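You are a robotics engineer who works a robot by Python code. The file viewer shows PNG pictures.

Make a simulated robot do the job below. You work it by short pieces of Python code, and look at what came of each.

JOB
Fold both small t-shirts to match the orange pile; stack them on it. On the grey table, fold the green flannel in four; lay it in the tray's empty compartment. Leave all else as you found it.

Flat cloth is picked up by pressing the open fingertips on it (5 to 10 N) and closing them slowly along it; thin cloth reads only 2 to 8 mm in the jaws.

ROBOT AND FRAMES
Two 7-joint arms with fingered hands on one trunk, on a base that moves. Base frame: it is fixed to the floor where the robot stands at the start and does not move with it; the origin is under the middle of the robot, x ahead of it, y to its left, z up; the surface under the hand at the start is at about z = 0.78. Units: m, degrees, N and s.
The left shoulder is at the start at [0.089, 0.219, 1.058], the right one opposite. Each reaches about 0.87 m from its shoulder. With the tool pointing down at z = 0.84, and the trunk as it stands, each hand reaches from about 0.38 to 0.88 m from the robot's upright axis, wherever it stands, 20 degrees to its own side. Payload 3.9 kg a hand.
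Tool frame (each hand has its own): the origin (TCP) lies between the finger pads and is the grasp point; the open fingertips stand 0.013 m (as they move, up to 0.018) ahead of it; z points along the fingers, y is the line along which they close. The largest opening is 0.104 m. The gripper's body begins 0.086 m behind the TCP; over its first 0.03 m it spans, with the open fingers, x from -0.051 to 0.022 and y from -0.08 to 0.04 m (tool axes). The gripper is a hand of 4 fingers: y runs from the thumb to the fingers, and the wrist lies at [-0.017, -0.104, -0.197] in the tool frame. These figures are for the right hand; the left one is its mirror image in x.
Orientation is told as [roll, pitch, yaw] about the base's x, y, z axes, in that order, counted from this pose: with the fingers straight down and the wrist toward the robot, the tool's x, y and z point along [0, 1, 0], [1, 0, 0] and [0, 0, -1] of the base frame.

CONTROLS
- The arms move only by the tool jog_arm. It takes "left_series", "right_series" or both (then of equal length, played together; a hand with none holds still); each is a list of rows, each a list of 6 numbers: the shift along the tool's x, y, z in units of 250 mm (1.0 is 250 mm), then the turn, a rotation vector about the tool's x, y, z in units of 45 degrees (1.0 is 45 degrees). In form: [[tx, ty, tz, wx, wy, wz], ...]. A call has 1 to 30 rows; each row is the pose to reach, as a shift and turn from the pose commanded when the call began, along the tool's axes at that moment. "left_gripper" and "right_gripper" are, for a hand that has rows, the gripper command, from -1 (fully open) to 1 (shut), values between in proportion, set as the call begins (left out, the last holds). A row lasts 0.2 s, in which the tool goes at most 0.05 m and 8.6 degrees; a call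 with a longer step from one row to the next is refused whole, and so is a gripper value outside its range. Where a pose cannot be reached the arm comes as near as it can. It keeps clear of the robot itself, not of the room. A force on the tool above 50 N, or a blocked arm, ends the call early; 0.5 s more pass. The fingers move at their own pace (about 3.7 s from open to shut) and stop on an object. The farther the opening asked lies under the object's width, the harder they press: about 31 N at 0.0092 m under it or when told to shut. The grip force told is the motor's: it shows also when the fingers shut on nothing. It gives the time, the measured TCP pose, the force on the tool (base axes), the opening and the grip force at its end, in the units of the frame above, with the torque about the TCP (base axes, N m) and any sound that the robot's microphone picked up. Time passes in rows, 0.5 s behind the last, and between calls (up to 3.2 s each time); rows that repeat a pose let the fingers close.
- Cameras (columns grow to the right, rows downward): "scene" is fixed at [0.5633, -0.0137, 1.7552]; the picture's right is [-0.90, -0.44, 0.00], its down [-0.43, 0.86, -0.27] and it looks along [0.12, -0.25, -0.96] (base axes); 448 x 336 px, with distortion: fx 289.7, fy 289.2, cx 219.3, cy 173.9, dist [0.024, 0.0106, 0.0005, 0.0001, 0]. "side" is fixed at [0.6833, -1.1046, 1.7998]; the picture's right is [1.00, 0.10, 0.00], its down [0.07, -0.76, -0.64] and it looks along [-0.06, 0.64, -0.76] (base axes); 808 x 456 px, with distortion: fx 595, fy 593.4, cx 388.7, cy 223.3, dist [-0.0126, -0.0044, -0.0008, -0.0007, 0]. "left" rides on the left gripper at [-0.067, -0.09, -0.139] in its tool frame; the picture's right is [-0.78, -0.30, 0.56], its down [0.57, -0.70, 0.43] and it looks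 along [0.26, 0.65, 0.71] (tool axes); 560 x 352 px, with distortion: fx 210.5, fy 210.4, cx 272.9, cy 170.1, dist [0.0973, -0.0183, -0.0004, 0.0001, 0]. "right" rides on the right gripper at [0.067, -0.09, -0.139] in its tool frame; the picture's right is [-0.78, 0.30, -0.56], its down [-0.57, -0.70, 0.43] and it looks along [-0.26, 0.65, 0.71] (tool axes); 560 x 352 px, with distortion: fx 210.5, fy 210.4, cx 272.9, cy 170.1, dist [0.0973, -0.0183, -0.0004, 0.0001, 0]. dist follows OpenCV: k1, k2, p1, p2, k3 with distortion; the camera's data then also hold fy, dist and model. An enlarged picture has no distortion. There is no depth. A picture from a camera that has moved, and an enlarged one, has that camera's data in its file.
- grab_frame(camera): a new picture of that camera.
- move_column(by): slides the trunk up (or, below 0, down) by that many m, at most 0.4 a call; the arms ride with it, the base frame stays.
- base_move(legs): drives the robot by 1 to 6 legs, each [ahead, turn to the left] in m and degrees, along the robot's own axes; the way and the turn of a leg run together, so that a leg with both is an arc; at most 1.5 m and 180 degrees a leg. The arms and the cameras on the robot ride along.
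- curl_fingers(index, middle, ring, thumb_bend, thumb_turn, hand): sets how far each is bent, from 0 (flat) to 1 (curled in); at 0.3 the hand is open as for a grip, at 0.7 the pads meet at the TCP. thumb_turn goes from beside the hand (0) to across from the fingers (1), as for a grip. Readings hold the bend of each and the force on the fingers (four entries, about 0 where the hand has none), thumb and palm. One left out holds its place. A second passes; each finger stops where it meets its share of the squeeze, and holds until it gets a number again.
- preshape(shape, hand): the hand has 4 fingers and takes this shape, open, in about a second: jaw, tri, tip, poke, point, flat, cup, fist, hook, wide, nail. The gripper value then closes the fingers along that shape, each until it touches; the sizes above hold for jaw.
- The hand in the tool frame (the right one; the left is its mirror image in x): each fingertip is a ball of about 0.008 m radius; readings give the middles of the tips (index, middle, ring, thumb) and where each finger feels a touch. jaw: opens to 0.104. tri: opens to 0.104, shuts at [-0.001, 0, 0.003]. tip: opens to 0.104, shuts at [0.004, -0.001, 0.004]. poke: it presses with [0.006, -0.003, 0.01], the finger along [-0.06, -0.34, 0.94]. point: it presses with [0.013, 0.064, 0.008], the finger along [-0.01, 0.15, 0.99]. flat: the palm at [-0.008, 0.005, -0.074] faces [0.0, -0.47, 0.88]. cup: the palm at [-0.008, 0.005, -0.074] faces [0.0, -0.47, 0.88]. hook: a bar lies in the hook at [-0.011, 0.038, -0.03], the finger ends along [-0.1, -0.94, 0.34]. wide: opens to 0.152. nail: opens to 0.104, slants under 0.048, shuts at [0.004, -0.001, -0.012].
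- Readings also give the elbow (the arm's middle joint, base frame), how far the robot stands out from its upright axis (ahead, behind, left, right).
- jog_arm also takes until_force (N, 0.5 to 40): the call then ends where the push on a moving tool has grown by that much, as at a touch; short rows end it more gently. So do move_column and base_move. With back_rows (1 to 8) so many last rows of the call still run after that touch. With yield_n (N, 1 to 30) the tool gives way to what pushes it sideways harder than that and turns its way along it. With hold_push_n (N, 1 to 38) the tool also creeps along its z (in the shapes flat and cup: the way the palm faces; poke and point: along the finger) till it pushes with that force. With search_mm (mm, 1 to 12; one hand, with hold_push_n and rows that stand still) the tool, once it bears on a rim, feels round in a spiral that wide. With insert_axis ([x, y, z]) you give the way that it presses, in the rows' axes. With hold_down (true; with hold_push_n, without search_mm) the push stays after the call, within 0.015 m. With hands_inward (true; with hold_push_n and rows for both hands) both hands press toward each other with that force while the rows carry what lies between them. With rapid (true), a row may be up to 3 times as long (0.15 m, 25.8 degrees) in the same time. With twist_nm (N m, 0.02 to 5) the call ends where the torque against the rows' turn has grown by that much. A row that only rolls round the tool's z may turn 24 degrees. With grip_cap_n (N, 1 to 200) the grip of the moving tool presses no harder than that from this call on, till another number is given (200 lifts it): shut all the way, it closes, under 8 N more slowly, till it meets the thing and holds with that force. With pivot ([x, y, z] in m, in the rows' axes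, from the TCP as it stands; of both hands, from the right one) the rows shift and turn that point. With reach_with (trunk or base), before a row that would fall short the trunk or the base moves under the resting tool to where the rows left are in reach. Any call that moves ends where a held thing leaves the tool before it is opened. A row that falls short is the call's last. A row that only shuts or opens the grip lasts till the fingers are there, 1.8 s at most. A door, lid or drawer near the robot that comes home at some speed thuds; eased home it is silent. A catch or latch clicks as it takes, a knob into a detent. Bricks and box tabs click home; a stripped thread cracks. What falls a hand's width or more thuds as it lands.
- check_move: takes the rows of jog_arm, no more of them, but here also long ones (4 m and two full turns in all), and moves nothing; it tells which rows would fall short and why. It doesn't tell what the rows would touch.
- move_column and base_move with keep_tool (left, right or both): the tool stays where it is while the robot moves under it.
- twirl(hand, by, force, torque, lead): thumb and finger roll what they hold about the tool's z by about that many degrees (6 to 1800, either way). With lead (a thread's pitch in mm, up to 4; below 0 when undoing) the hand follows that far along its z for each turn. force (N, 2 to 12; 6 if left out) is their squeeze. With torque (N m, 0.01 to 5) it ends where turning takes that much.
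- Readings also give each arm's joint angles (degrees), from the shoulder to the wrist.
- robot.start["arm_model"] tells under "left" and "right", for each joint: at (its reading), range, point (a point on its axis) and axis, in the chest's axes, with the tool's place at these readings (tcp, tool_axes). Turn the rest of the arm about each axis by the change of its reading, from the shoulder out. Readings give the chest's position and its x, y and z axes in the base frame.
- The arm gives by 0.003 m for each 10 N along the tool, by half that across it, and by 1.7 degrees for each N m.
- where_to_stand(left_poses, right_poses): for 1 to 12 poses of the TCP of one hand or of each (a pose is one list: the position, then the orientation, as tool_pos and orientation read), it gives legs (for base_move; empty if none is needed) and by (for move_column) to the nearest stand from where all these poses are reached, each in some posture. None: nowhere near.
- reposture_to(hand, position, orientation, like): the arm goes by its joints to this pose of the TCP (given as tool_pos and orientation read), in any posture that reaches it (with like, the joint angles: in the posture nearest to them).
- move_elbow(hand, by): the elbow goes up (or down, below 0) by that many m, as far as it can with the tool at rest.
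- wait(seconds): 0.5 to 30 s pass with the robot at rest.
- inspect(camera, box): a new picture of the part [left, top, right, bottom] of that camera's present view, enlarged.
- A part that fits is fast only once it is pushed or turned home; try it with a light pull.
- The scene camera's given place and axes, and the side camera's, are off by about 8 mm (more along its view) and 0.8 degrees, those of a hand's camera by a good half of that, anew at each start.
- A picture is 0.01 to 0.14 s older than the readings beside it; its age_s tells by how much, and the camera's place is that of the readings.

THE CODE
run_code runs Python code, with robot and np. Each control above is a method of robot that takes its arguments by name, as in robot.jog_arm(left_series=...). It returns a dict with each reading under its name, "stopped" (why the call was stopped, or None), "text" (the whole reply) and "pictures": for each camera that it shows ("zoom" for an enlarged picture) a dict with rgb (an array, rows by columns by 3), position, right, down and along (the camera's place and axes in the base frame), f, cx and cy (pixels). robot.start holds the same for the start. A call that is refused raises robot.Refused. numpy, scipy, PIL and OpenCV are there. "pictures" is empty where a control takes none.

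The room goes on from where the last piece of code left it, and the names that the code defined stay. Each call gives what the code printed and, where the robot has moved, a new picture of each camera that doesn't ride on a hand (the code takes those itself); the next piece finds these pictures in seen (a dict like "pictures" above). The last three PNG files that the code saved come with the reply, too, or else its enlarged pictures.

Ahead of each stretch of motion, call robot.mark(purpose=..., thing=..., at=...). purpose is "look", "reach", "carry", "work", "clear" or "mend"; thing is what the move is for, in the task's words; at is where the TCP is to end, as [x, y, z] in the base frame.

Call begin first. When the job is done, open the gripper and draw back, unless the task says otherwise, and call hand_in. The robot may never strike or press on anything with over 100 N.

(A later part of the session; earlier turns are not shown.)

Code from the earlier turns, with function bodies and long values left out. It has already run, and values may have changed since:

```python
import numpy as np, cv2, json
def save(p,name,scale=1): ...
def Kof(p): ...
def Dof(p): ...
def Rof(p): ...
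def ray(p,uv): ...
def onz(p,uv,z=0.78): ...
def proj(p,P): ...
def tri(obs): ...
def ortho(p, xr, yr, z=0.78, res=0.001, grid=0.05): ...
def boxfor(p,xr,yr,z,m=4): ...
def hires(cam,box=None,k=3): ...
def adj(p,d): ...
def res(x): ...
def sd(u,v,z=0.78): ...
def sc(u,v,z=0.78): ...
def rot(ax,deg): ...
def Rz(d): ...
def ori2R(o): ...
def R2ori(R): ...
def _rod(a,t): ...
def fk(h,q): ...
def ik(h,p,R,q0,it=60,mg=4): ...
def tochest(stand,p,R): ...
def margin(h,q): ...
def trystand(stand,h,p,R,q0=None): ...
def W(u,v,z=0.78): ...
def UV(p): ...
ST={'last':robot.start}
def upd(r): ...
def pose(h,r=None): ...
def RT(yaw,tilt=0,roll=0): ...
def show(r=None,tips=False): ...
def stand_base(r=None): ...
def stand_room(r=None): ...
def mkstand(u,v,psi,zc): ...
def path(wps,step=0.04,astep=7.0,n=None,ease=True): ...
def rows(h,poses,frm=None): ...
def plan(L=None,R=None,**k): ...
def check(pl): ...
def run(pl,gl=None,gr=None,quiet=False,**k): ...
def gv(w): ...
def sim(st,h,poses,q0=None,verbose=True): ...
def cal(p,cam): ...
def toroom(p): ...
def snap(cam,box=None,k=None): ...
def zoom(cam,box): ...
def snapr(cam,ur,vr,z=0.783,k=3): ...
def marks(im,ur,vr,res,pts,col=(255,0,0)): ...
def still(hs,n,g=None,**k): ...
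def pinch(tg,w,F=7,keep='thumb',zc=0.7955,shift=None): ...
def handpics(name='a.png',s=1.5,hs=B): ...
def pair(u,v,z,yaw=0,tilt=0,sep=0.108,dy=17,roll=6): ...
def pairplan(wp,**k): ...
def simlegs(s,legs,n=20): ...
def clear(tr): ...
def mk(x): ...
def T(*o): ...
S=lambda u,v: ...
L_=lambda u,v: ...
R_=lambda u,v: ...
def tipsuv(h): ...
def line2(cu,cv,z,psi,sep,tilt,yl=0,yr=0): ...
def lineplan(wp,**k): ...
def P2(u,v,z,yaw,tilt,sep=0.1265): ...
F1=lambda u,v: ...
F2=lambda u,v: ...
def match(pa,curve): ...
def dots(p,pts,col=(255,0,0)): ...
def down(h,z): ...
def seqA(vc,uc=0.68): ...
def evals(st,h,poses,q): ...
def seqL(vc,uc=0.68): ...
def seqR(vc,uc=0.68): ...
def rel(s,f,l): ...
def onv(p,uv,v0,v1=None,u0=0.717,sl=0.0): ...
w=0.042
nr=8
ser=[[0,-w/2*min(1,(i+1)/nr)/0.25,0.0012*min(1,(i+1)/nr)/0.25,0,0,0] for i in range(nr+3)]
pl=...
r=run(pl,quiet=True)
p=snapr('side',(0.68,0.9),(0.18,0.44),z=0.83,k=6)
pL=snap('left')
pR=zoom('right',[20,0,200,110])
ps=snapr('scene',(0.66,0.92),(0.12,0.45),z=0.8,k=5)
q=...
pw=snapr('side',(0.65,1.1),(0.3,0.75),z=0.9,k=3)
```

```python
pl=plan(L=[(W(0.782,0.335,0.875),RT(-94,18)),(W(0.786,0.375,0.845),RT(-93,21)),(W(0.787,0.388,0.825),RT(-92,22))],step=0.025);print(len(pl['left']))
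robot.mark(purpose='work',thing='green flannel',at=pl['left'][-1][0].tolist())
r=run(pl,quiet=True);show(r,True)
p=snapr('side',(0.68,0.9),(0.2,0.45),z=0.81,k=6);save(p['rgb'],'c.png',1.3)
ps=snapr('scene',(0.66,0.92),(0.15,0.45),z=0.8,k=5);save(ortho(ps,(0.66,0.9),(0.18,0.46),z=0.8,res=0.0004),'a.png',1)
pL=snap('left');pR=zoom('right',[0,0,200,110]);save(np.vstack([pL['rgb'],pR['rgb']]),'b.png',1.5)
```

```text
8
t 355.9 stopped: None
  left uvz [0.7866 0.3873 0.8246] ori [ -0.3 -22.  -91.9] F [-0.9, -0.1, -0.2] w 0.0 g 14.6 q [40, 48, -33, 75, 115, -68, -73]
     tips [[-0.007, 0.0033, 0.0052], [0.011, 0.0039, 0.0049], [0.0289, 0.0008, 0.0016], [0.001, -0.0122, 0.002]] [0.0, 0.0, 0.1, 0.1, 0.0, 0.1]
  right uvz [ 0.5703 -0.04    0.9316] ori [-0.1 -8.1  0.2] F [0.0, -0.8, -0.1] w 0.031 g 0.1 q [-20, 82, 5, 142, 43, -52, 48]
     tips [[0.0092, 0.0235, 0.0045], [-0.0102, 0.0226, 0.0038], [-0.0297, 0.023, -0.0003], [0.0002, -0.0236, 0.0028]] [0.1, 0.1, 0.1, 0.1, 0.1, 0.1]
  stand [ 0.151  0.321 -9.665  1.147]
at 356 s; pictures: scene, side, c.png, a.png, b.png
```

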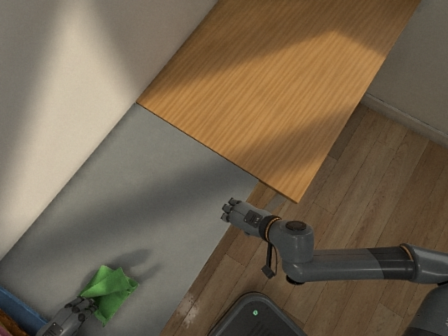

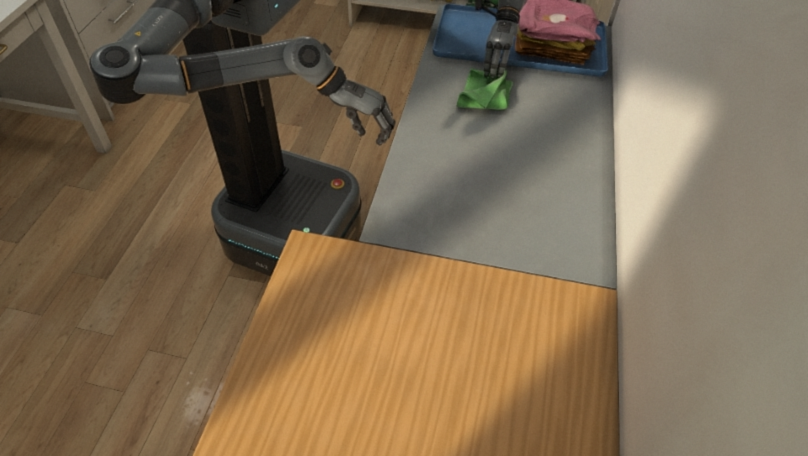

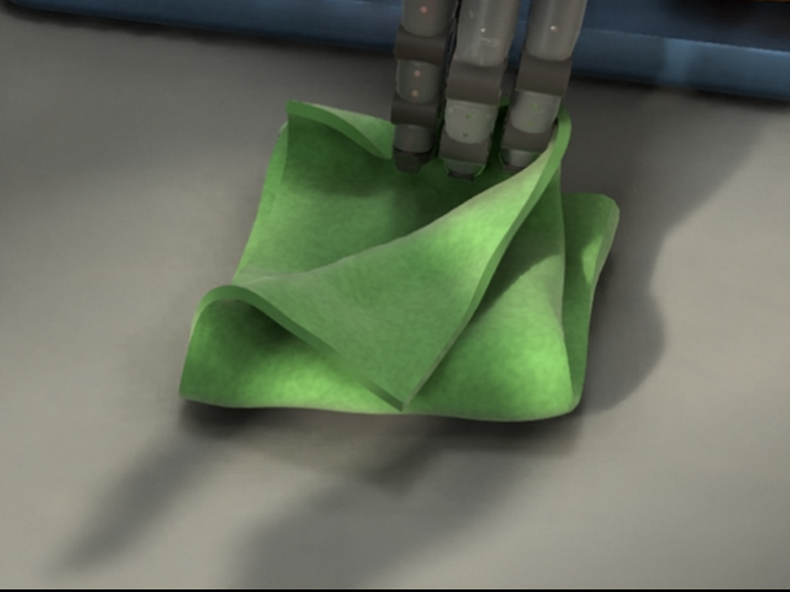

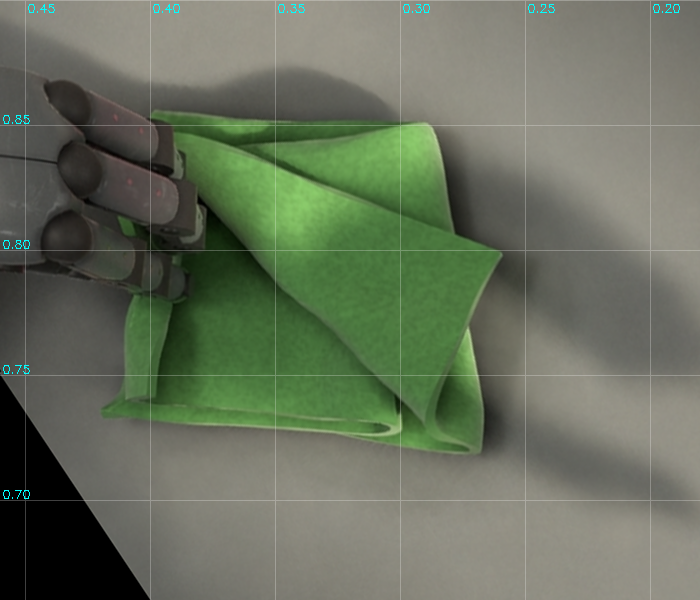

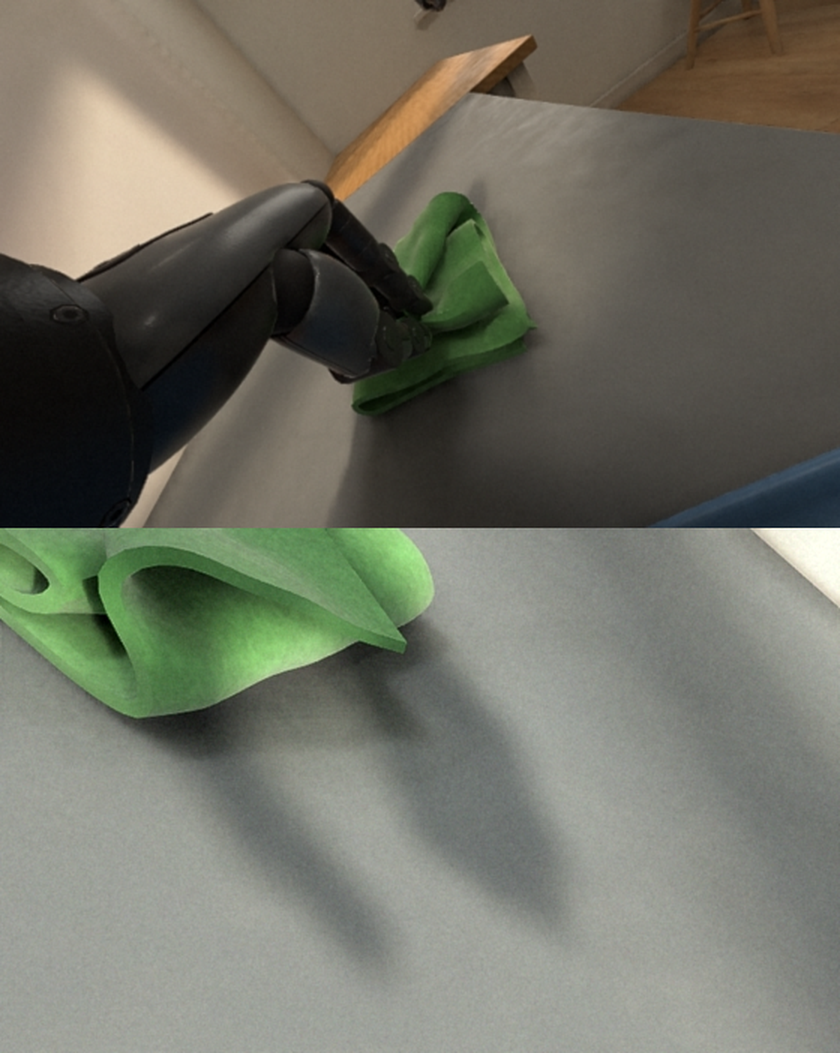

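```python
robot.mark(purpose='clear',thing='green flannel',at=W(0.785,0.44,0.85).tolist())
p1=plan(L=[(W(0.787,0.381,0.827),RT(-92,20))],n=4,ease=False)
p2=path({'left':[p1['left'][-1],(W(0.787,0.41,0.826),RT(-92,13)),(W(0.786,0.438,0.832),RT(-92,8)),(W(0.78,0.435,0.875),RT(-92,4))]},step=0.022)
pl={'left':p1['left']+p2['left']}
r=run(pl,gl=gv(0.03),quiet=True);show(r,True)
p=snapr('side',(0.68,0.9),(0.2,0.45),z=0.81,k=6);save(p['rgb'],'c.png',1.3)
ps=snapr('scene',(0.66,0.92),(0.15,0.45),z=0.8,k=5);save(ortho(ps,(0.66,0.9),(0.18,0.46),z=0.8,res=0.0004),'a.png',1)
pL=zoom('left',[200,60,420,260]);pR=zoom('right',[0,0,200,110]);save(np.hstack([cv2.resize(pL['rgb'],None,fx=308/pL['rgb'].shape[0],fy=308/pL['rgb'].shape[0])[:308],pR['rgb'][:308]]),'b.png',1.8)
```

```text
t 358.4 stopped: None
  left uvz [0.7803 0.4356 0.8755] ori [  0.2  -4.  -91.9] F [-0.6, 0.1, -0.3] w 0.0279 g 0.1 q [46, 59, -38, 88, 106, -72, -57]
     tips [[-0.0084, 0.0235, 0.0037], [0.0113, 0.0241, 0.0033], [0.031, 0.0237, 0.0009], [-0.0002, -0.0243, 0.0038]] [0.1, 0.0, 0.1, 0.0, 0.0, 0.0]
  right uvz [ 0.5701 -0.04    0.9316] ori [-0.2 -8.1  0.2] F [-0.1, -0.6, 0.0] w 0.031 g 0.1 q [-20, 82, 4, 142, 43, -52, 48]
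     tips [[0.0092, 0.0235, 0.0045], [-0.0102, 0.0226, 0.0038], [-0.0297, 0.023, -0.0003], [0.0002, -0.0236, 0.0028]] [0.1, 0.1, 0.0, 0.0, 0.0, 0.1]
  stand [ 0.151  0.321 -9.665  1.148]
at 358 s; pictures: scene, side, c.png, a.png, b.png
```

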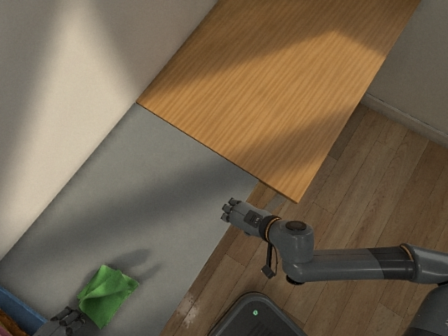

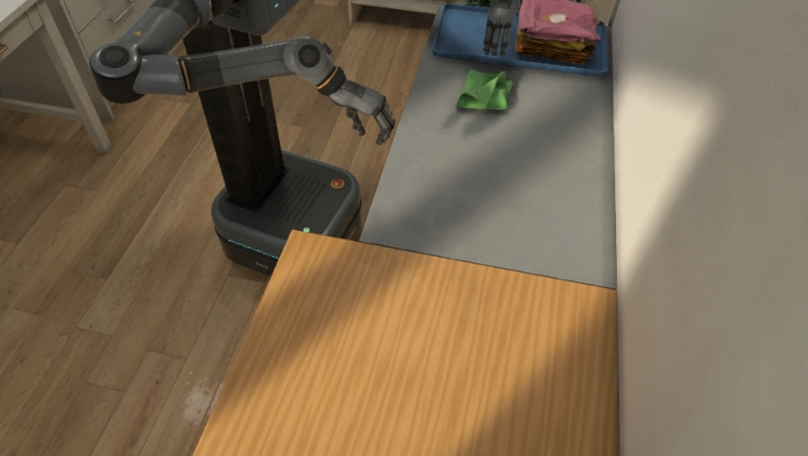

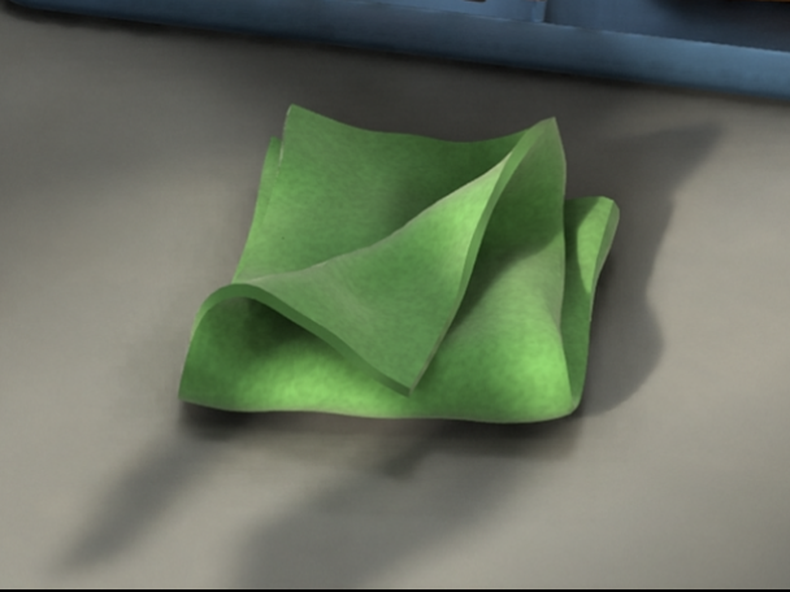

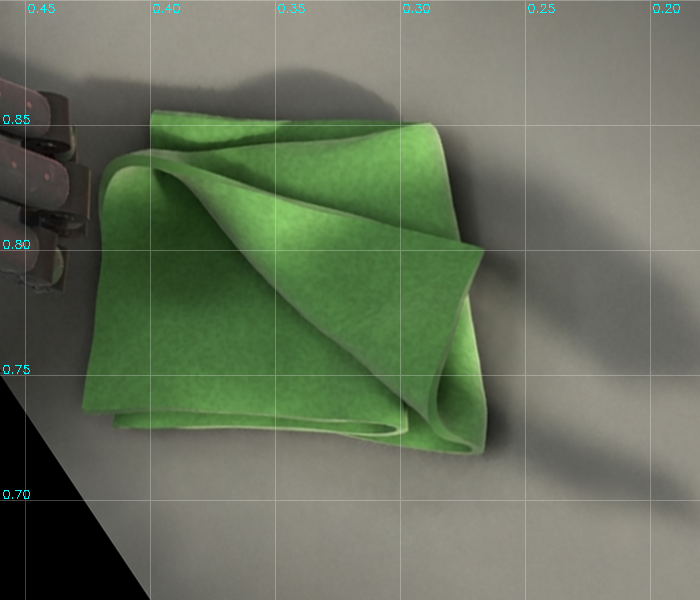

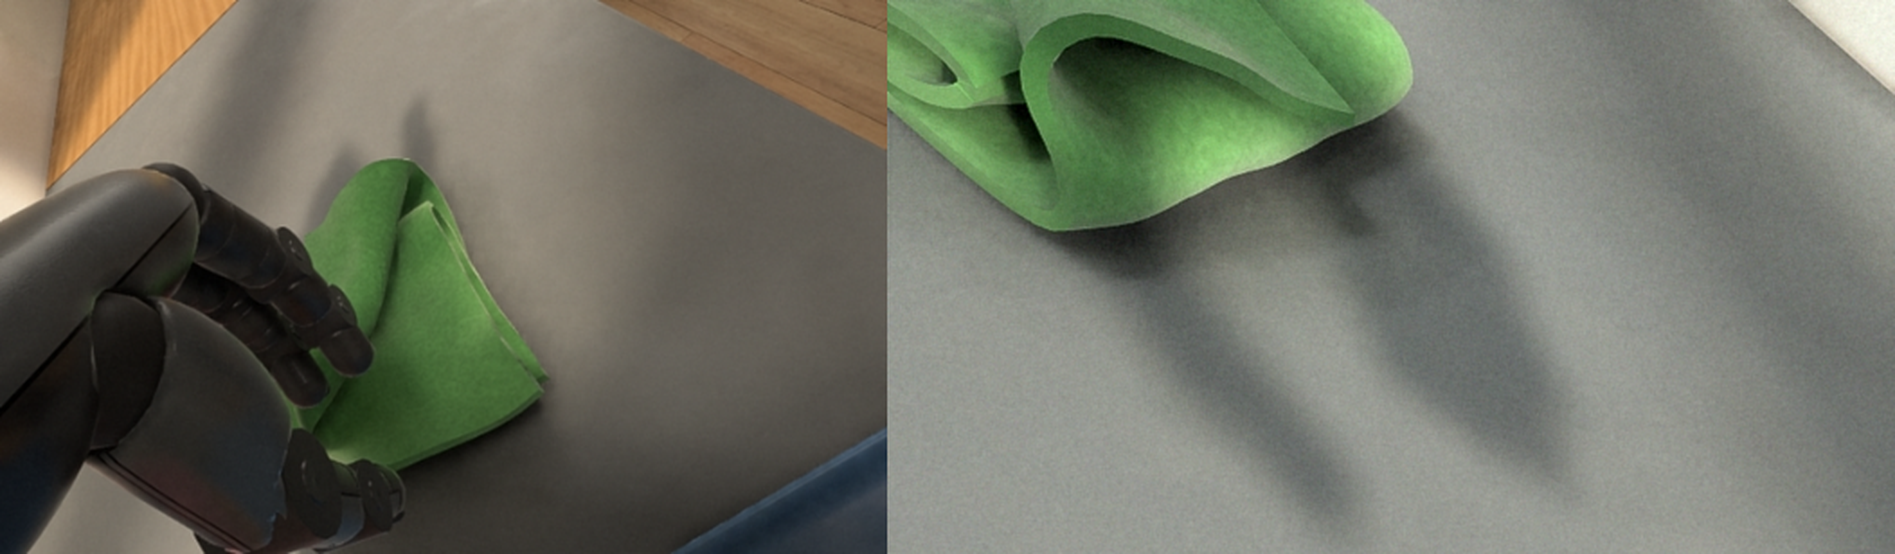

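```python
def oq(x,y,ur=(0.66,0.9),vr=(0.18,0.46),z=0.8,res=0.0004,pic=None):
    return proj(pic or ps,[[ur[1]-y*res,vr[1]-x*res,z]])[0]
k_=1.3
print('tip',T((p,(411/k_,390/k_)),(ps,oq(484,250))))
print('arch top',T((p,(236/k_,286/k_)),(ps,oq(428,410))))
print('root',T((p,(181/k_,397/k_)),(ps,oq(480,452))))
print('far fold',T((p,(575/k_,403/k_)),(ps,oq(432,124))))
print('loop end',T((p,(553/k_,120/k_)),(ps,oq(130,155))))
print('inner corner',T((p,(292/k_,105/k_)),(ps,oq(83,410))))
print('2nd corner',T((p,(271/k_,138/k_)),(ps,oq(113,428))))
print('far-left bottom',T((p,(612/k_,200/k_)),(ps,oq(152,111))))
```

```text
tip (array([0.798, 0.264, 0.81 ]), array([0.0001, 0.0001]))
arch top (array([0.732, 0.283, 0.827]), array([0.0015, 0.0015]))
root (array([0.721, 0.271, 0.788]), array([0.0002, 0.0002]))
far fold (array([0.852, 0.288, 0.796]), array([0.0003, 0.0003]))
loop end (array([0.828, 0.396, 0.832]), array([0.0005, 0.0005]))
inner corner (array([0.736, 0.426, 0.802]), array([0.0001, 0.0001]))
2nd corner (array([0.73 , 0.417, 0.793]), array([0., 0.]))
far-left bottom (array([0.854, 0.398, 0.801]), array([0.001, 0.001]))
at 358 s; pictures: none, as the robot has not moved
```

```python
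TT=np.array([0.011,0.055,0.004])
def tp(u,v,z,yaw,tilt,roll=0,tt=None):
    R=RT(yaw,tilt,roll);return (W(u,v,z)-R@(TT if tt is None else tt),R)
pl=plan(L=[tp(0.78,0.32,0.885,-92,-4),tp(0.776,0.25,0.865,-92,-12),tp(0.775,0.24,0.83,-92,-15),tp(0.775,0.244,0.804,-92,-15)],step=0.022);print(len(pl['left']));check(pl)
robot.mark(purpose='mend',thing='green flannel',at=pl['left'][-1][0].tolist())
r=run(pl,gl=gv(0.095),quiet=True);show(r,True);print([np.round(t,3) for t in tipsuv('left')])
p=snapr('side',(0.68,0.9),(0.2,0.45),z=0.81,k=6);save(p['rgb'],'c.png',1.3)
pL=zoom('left',[200,60,460,300]);save(pL['rgb'],'a.png',1.5);pR=zoom('right',[0,0,200,110]);save(pR['rgb'],'b.png',1.6)
```

```text
11
every row is in reach
left fingertips at the last pose, as now bent (base frame): [[0.786, 0.169, 0.812], [0.805, 0.165, 0.812], [0.825, 0.161, 0.815], [0.802, 0.211, 0.825]]
t 360.9 stopped: None
  left uvz [0.7654 0.2957 0.8214] ori [  0.   14.9 -92.1] F [-0.1, -0.3, -0.1] w 0.0931 g 0.0 q [60, 39, -58, 83, 82, -72, -34]
     tips [[-0.0119, 0.0548, 0.0043], [0.0109, 0.0545, 0.0042], [0.0346, 0.055, -0.0001], [0.0008, -0.0557, 0.0015]] [0.0, 0.1, 0.0, 0.1, 0.1, 0.0]
  right uvz [ 0.5704 -0.0401  0.9315] ori [-0.2 -8.1  0.2] F [0.0, -0.6, 0.0] w 0.031 g 0.1 q [-20, 82, 5, 142, 43, -52, 47]
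     tips [[0.0092, 0.0235, 0.0045], [-0.0102, 0.0226, 0.0038], [-0.0297, 0.023, -0.0003], [0.0002, -0.0236, 0.0028]] [0.0, 0.0, 0.1, 0.0, 0.0, 0.0]
  stand [ 0.151  0.321 -9.665  1.147]
[array([0.752, 0.244, 0.803]), array([0.774, 0.244, 0.803]), array([0.798, 0.241, 0.807]), array([0.768, 0.35 , 0.834])]
at 361 s; pictures: scene, side, c.png, a.png, b.png
```

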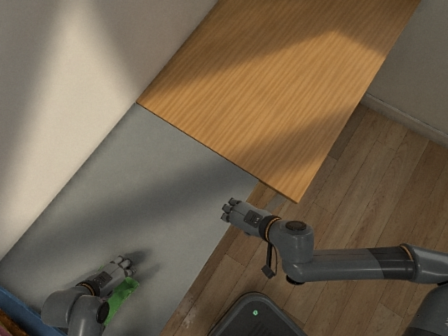

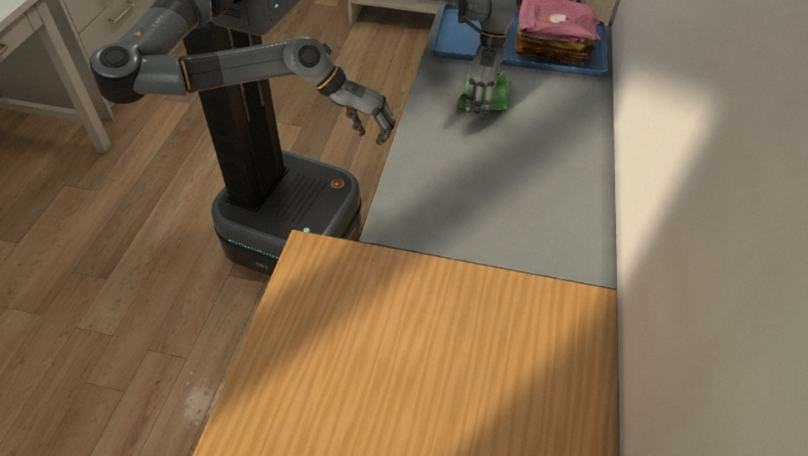

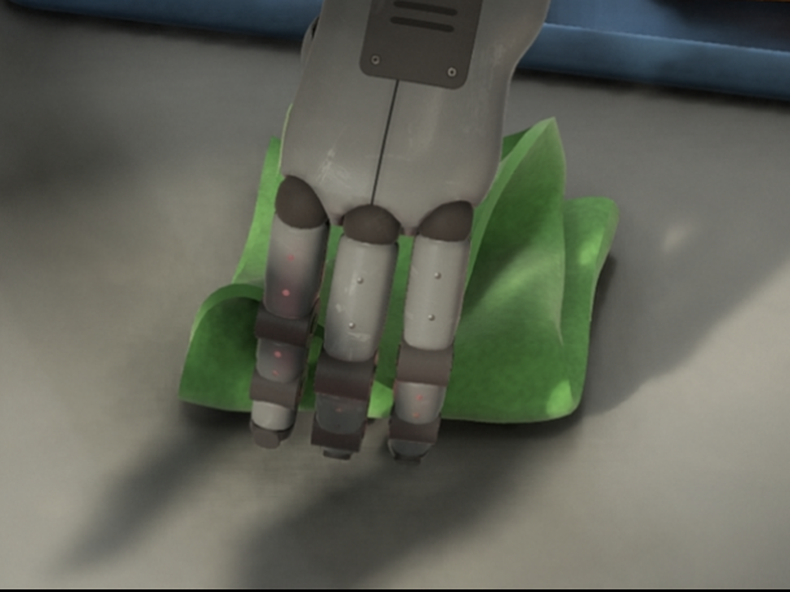

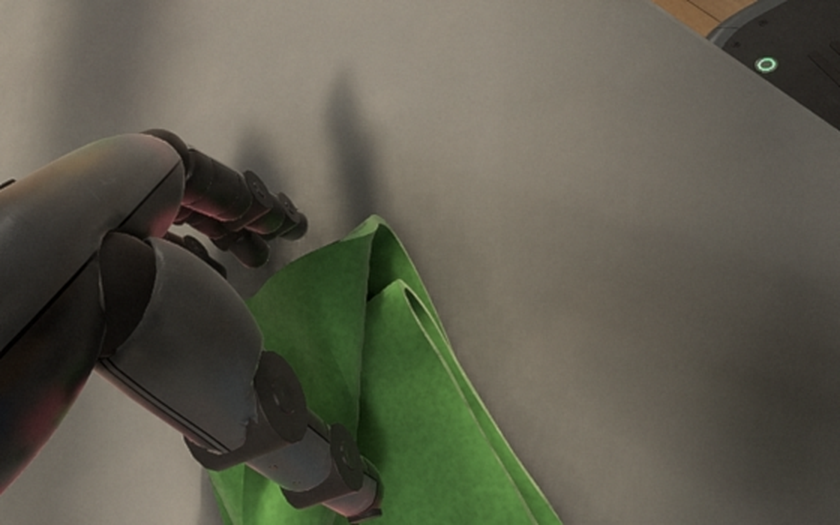

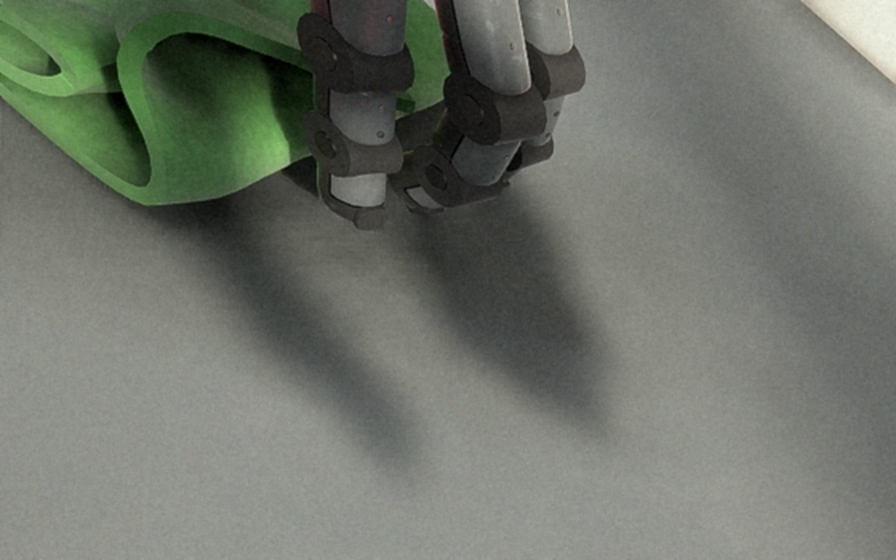

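```python
pl=plan(L=[tp(0.775,0.262,0.805,-92,-15),tp(0.774,0.279,0.816,-92,-15),tp(0.772,0.31,0.823,-91,-14),tp(0.767,0.35,0.823,-90,-12)],step=0.014);print(len(pl['left']))
robot.mark(purpose='mend',thing='green flannel',at=pl['left'][-1][0].tolist())
r=run(pl,quiet=True);show(r,True);print([np.round(t,3) for t in tipsuv('left')])
p=snapr('side',(0.68,0.9),(0.2,0.45),z=0.81,k=6);save(p['rgb'],'c.png',1.3)
pL=zoom('left',[200,60,460,300]);save(pL['rgb'],'a.png',1.5)
ps=snapr('scene',(0.66,0.92),(0.15,0.45),z=0.8,k=5);save(ortho(ps,(0.66,0.9),(0.18,0.46),z=0.8,res=0.0004),'b.png',1)
```

```text
10
t 363.3 stopped: None
  left uvz [0.7556 0.4031 0.8394] ori [  0.2  12.  -90.2] F [-0.1, -0.3, -0.1] w 0.0931 g 0.1 q [51, 57, -51, 96, 89, -71, -39]
     tips [[-0.0119, 0.0548, 0.0043], [0.0109, 0.0545, 0.0042], [0.0346, 0.055, -0.0001], [0.0008, -0.0557, 0.0015]] [0.0, 0.1, 0.0, 0.0, 0.1, 0.1]
  right uvz [ 0.5703 -0.0401  0.9315] ori [-0.1 -8.1  0.2] F [0.1, -0.8, -0.1] w 0.031 g 0.1 q [-20, 82, 4, 142, 43, -52, 48]
     tips [[0.0092, 0.0235, 0.0045], [-0.0102, 0.0226, 0.0038], [-0.0297, 0.023, -0.0003], [0.0002, -0.0236, 0.0028]] [0.1, 0.1, 0.1, 0.0, 0.1, 0.0]
  stand [ 0.151  0.321 -9.665  1.148]
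[array([0.744, 0.35 , 0.824]), array([0.766, 0.351, 0.824]), array([0.79 , 0.349, 0.828]), array([0.757, 0.458, 0.85 ])]
at 363 s; pictures: scene, side, c.png, a.png, b.png
```

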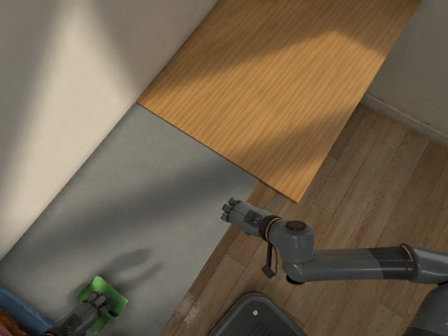

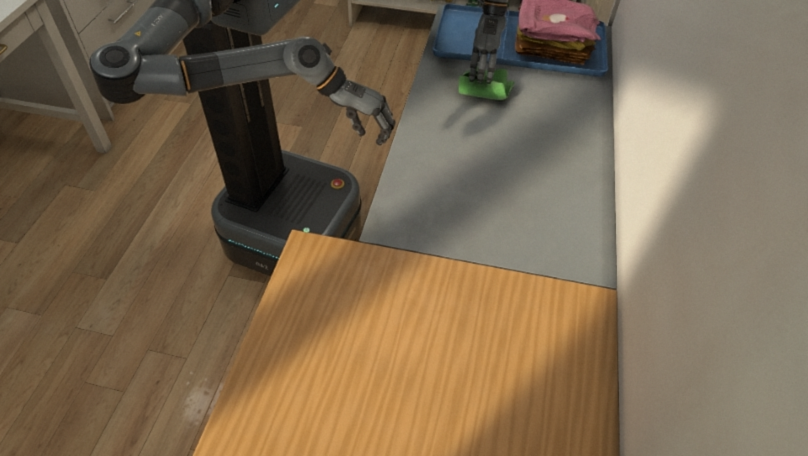

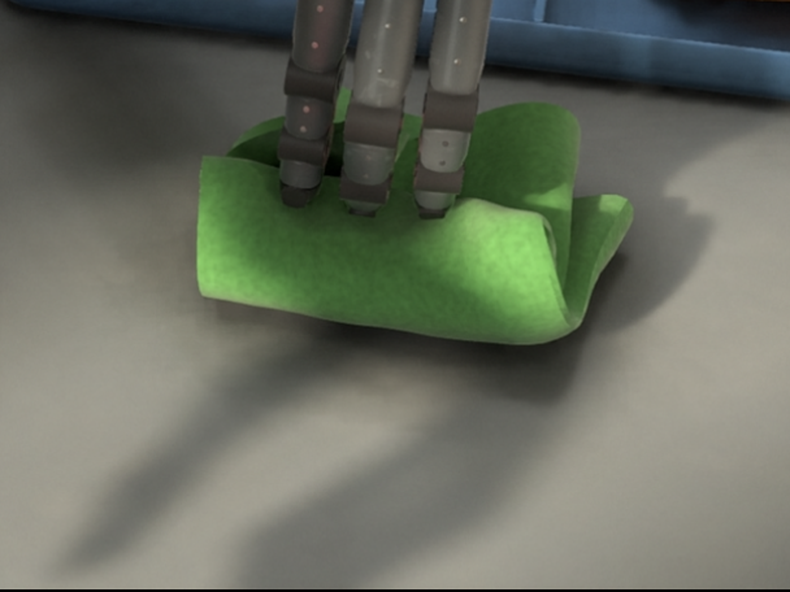

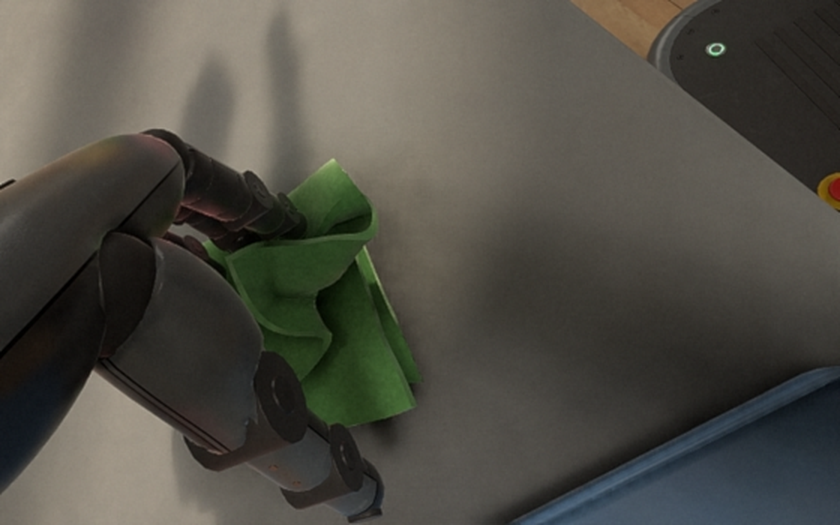

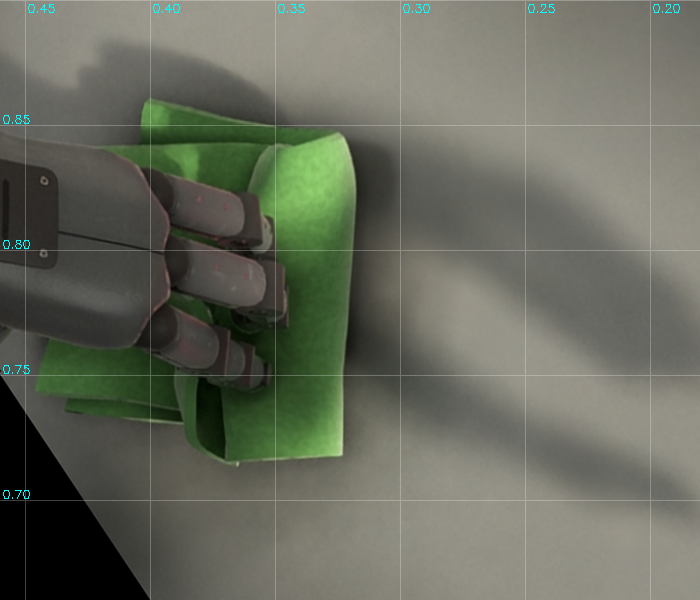

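```python
pL=zoom('left',[250,110,350,270]);save(pL['rgb'],'a.png',1.6)
pR=zoom('right',[0,0,160,70]);save(pR['rgb'],'b.png',1.6)
z=snapr('scene',(0.70,0.87),(0.3,0.45),z=0.8,k=6);save(z['rgb'],'c.png',1.8)
```

```text
at 363 s; pictures: a.png, b.png, c.png
```

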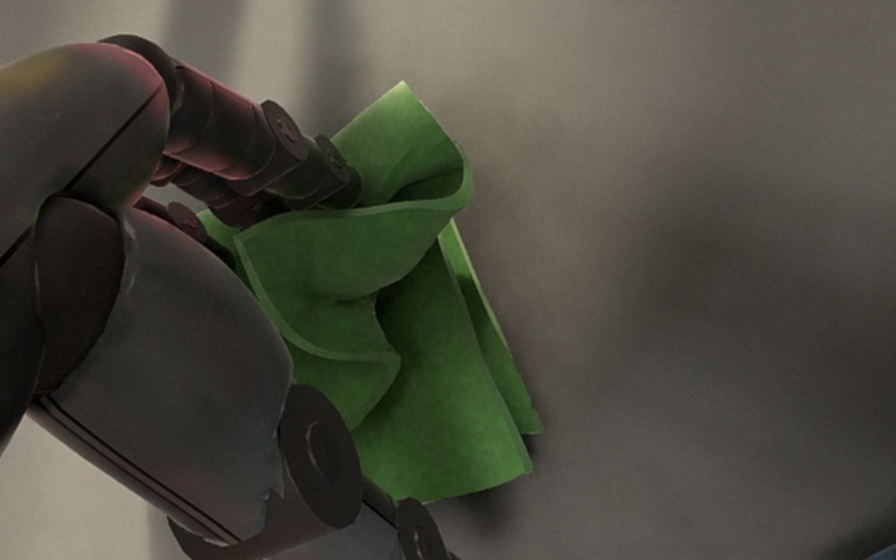

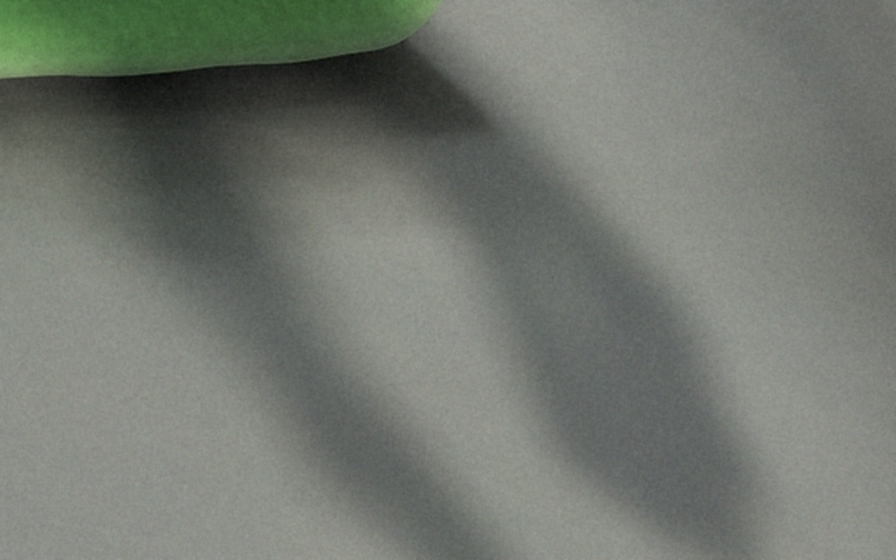

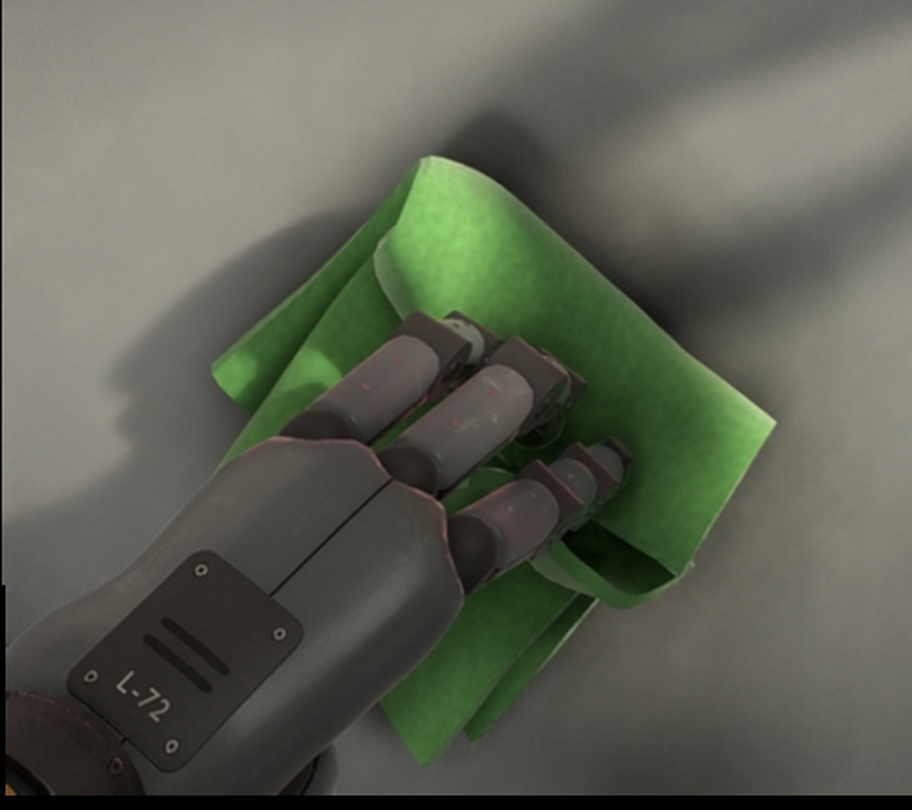

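```python
pl=plan(L=[tp(0.768,0.334,0.827,-90,-12),tp(0.769,0.326,0.838,-90,-12)],step=0.008);print(len(pl['left']))
robot.mark(purpose='mend',thing='green flannel',at=pl['left'][-1][0].tolist())
r=run(pl,quiet=True);show(r,True);print([np.round(t,3) for t in tipsuv('left')])
def look3():
    global p,pL,ps
    p=snapr('side',(0.68,0.9),(0.2,0.45),z=0.81,k=6);save(p['rgb'],'c.png',1.3)
    pL=zoom('left',[230,90,390,290]);save(pL['rgb'],'a.png',1.6)
    ps=snapr('scene',(0.66,0.92),(0.15,0.46),z=0.8,k=5);save(ortho(ps,(0.66,0.9),(0.18,0.46),z=0.8,res=0.0004),'b.png',1)
look3()
```

```text
6
t 364.8 stopped: None
  left uvz [0.7587 0.3793 0.853 ] ori [ -0.3  12.2 -90. ] F [-0.3, -0.2, -0.1] w 0.0931 g 0.0 q [54, 54, -52, 94, 89, -72, -36]
     tips [[-0.0119, 0.0548, 0.0043], [0.0109, 0.0545, 0.0042], [0.0346, 0.055, -0.0001], [0.0008, -0.0557, 0.0015]] [0.1, 0.0, 0.0, 0.1, 0.0, 0.2]
  right uvz [ 0.5703 -0.0401  0.9315] ori [-0.1 -8.1  0.2] F [0.2, -0.7, -0.1] w 0.031 g 0.0 q [-20, 82, 4, 142, 43, -52, 48]
     tips [[0.0092, 0.0235, 0.0045], [-0.0102, 0.0226, 0.0038], [-0.0297, 0.023, -0.0003], [0.0002, -0.0236, 0.0028]] [0.1, 0.0, 0.1, 0.0, 0.1, 0.1]
  stand [ 0.151  0.321 -9.665  1.148]
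[array([0.747, 0.327, 0.837]), array([0.77 , 0.327, 0.837]), array([0.793, 0.326, 0.841]), array([0.759, 0.434, 0.863])]
at 365 s; pictures: scene, side, c.png, a.png, b.png
```

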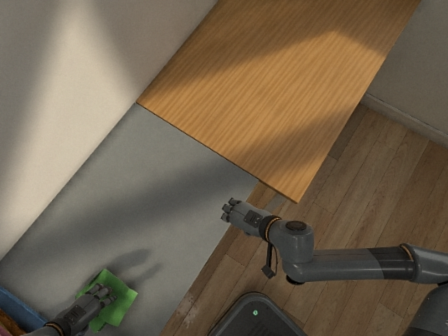

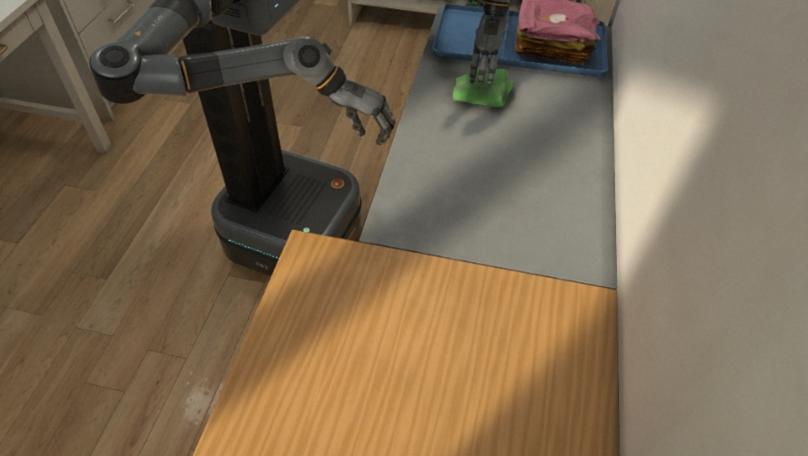

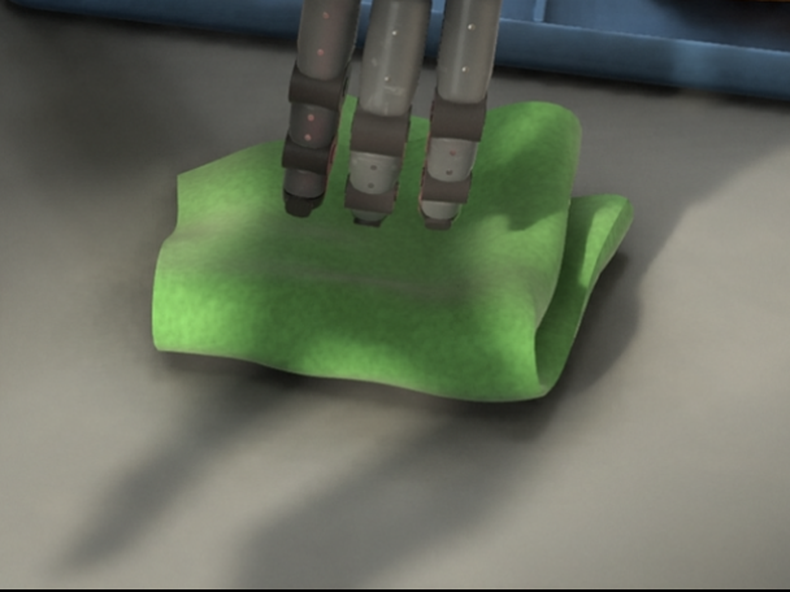

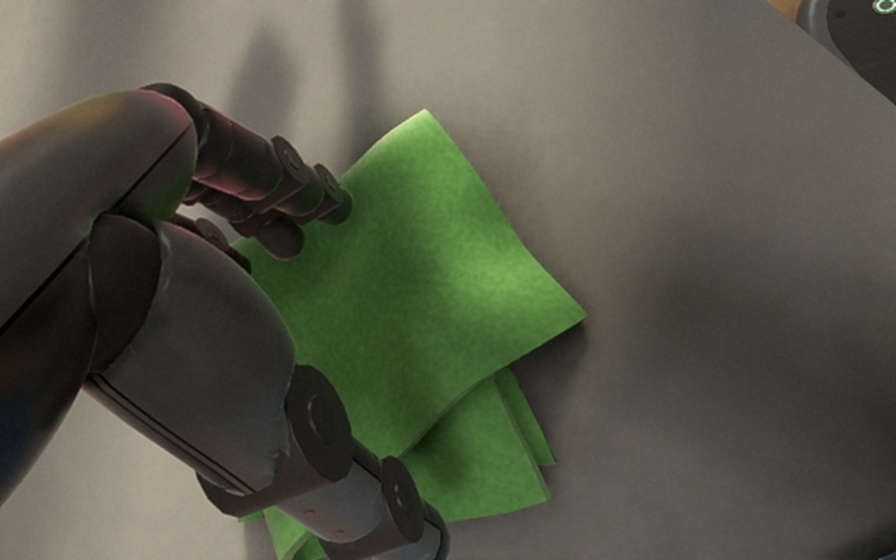

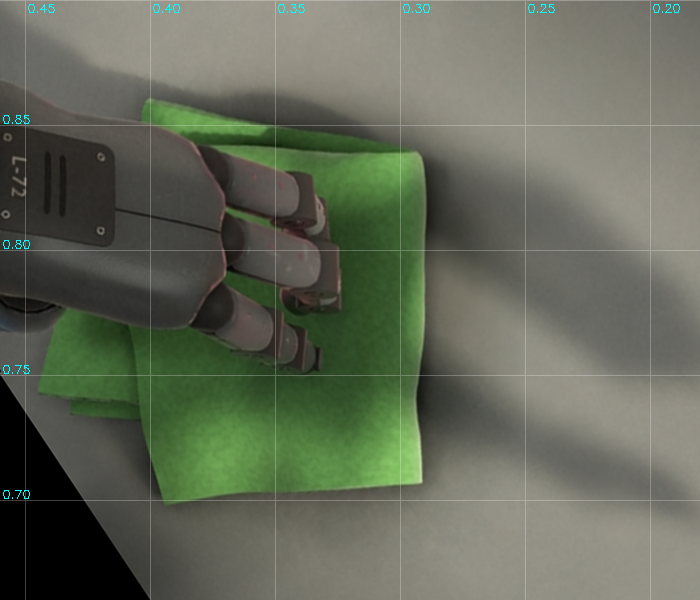

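```python
pl=plan(L=[(W(0.735,0.395,0.86),RT(-82,-5)),(W(0.705,0.402,0.835),RT(-75,0))],step=0.02);print(len(pl['left']));check(pl)
robot.mark(purpose='mend',thing='green flannel',at=pl['left'][-1][0].tolist())
pl['left']+=[pl['left'][-1]]*2
r=run(pl,gl=gv(0.04),quiet=True);show(r,True);print([np.round(t,3) for t in tipsuv('left')])
look3()
pL=zoom('left',[200,130,400,340]);save(dots(pL,down('left',0.785)),'a.png',1.6)
```

```text
6
every row is in reach
left fingertips at the last pose, as now bent (base frame): [[0.748, 0.245, 0.831], [0.771, 0.248, 0.831], [0.794, 0.251, 0.835], [0.747, 0.357, 0.833]]
t 366.8 stopped: None
  left uvz [0.7049 0.4015 0.835 ] ori [ -0.1  -0.2 -75. ] F [-0.4, -0.1, -0.2] w 0.04 g 0.1 q [35, 68, -44, 115, 85, -52, -22]
     tips [[-0.0089, 0.0268, 0.004], [0.0102, 0.027, 0.0041], [0.032, 0.0281, 0.0001], [0.0002, -0.028, 0.003]] [0.1, 0.0, 0.1, 0.1, 0.0, 0.0]
  right uvz [ 0.5703 -0.04    0.9316] ori [-0.2 -8.1  0.2] F [0.2, -0.8, 0.0] w 0.031 g 0.0 q [-20, 82, 4, 142, 43, -52, 48]
     tips [[0.0092, 0.0235, 0.0045], [-0.0102, 0.0226, 0.0038], [-0.0297, 0.023, -0.0003], [0.0002, -0.0236, 0.0028]] [0.0, 0.1, 0.0, 0.0, 0.1, 0.0]
  stand [ 0.151  0.321 -9.672  1.148]
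[array([0.703, 0.373, 0.831]), array([0.722, 0.378, 0.831]), array([0.743, 0.383, 0.835]), array([0.698, 0.429, 0.832])]
at 367 s; pictures: scene, side, c.png, b.png, a.png
```

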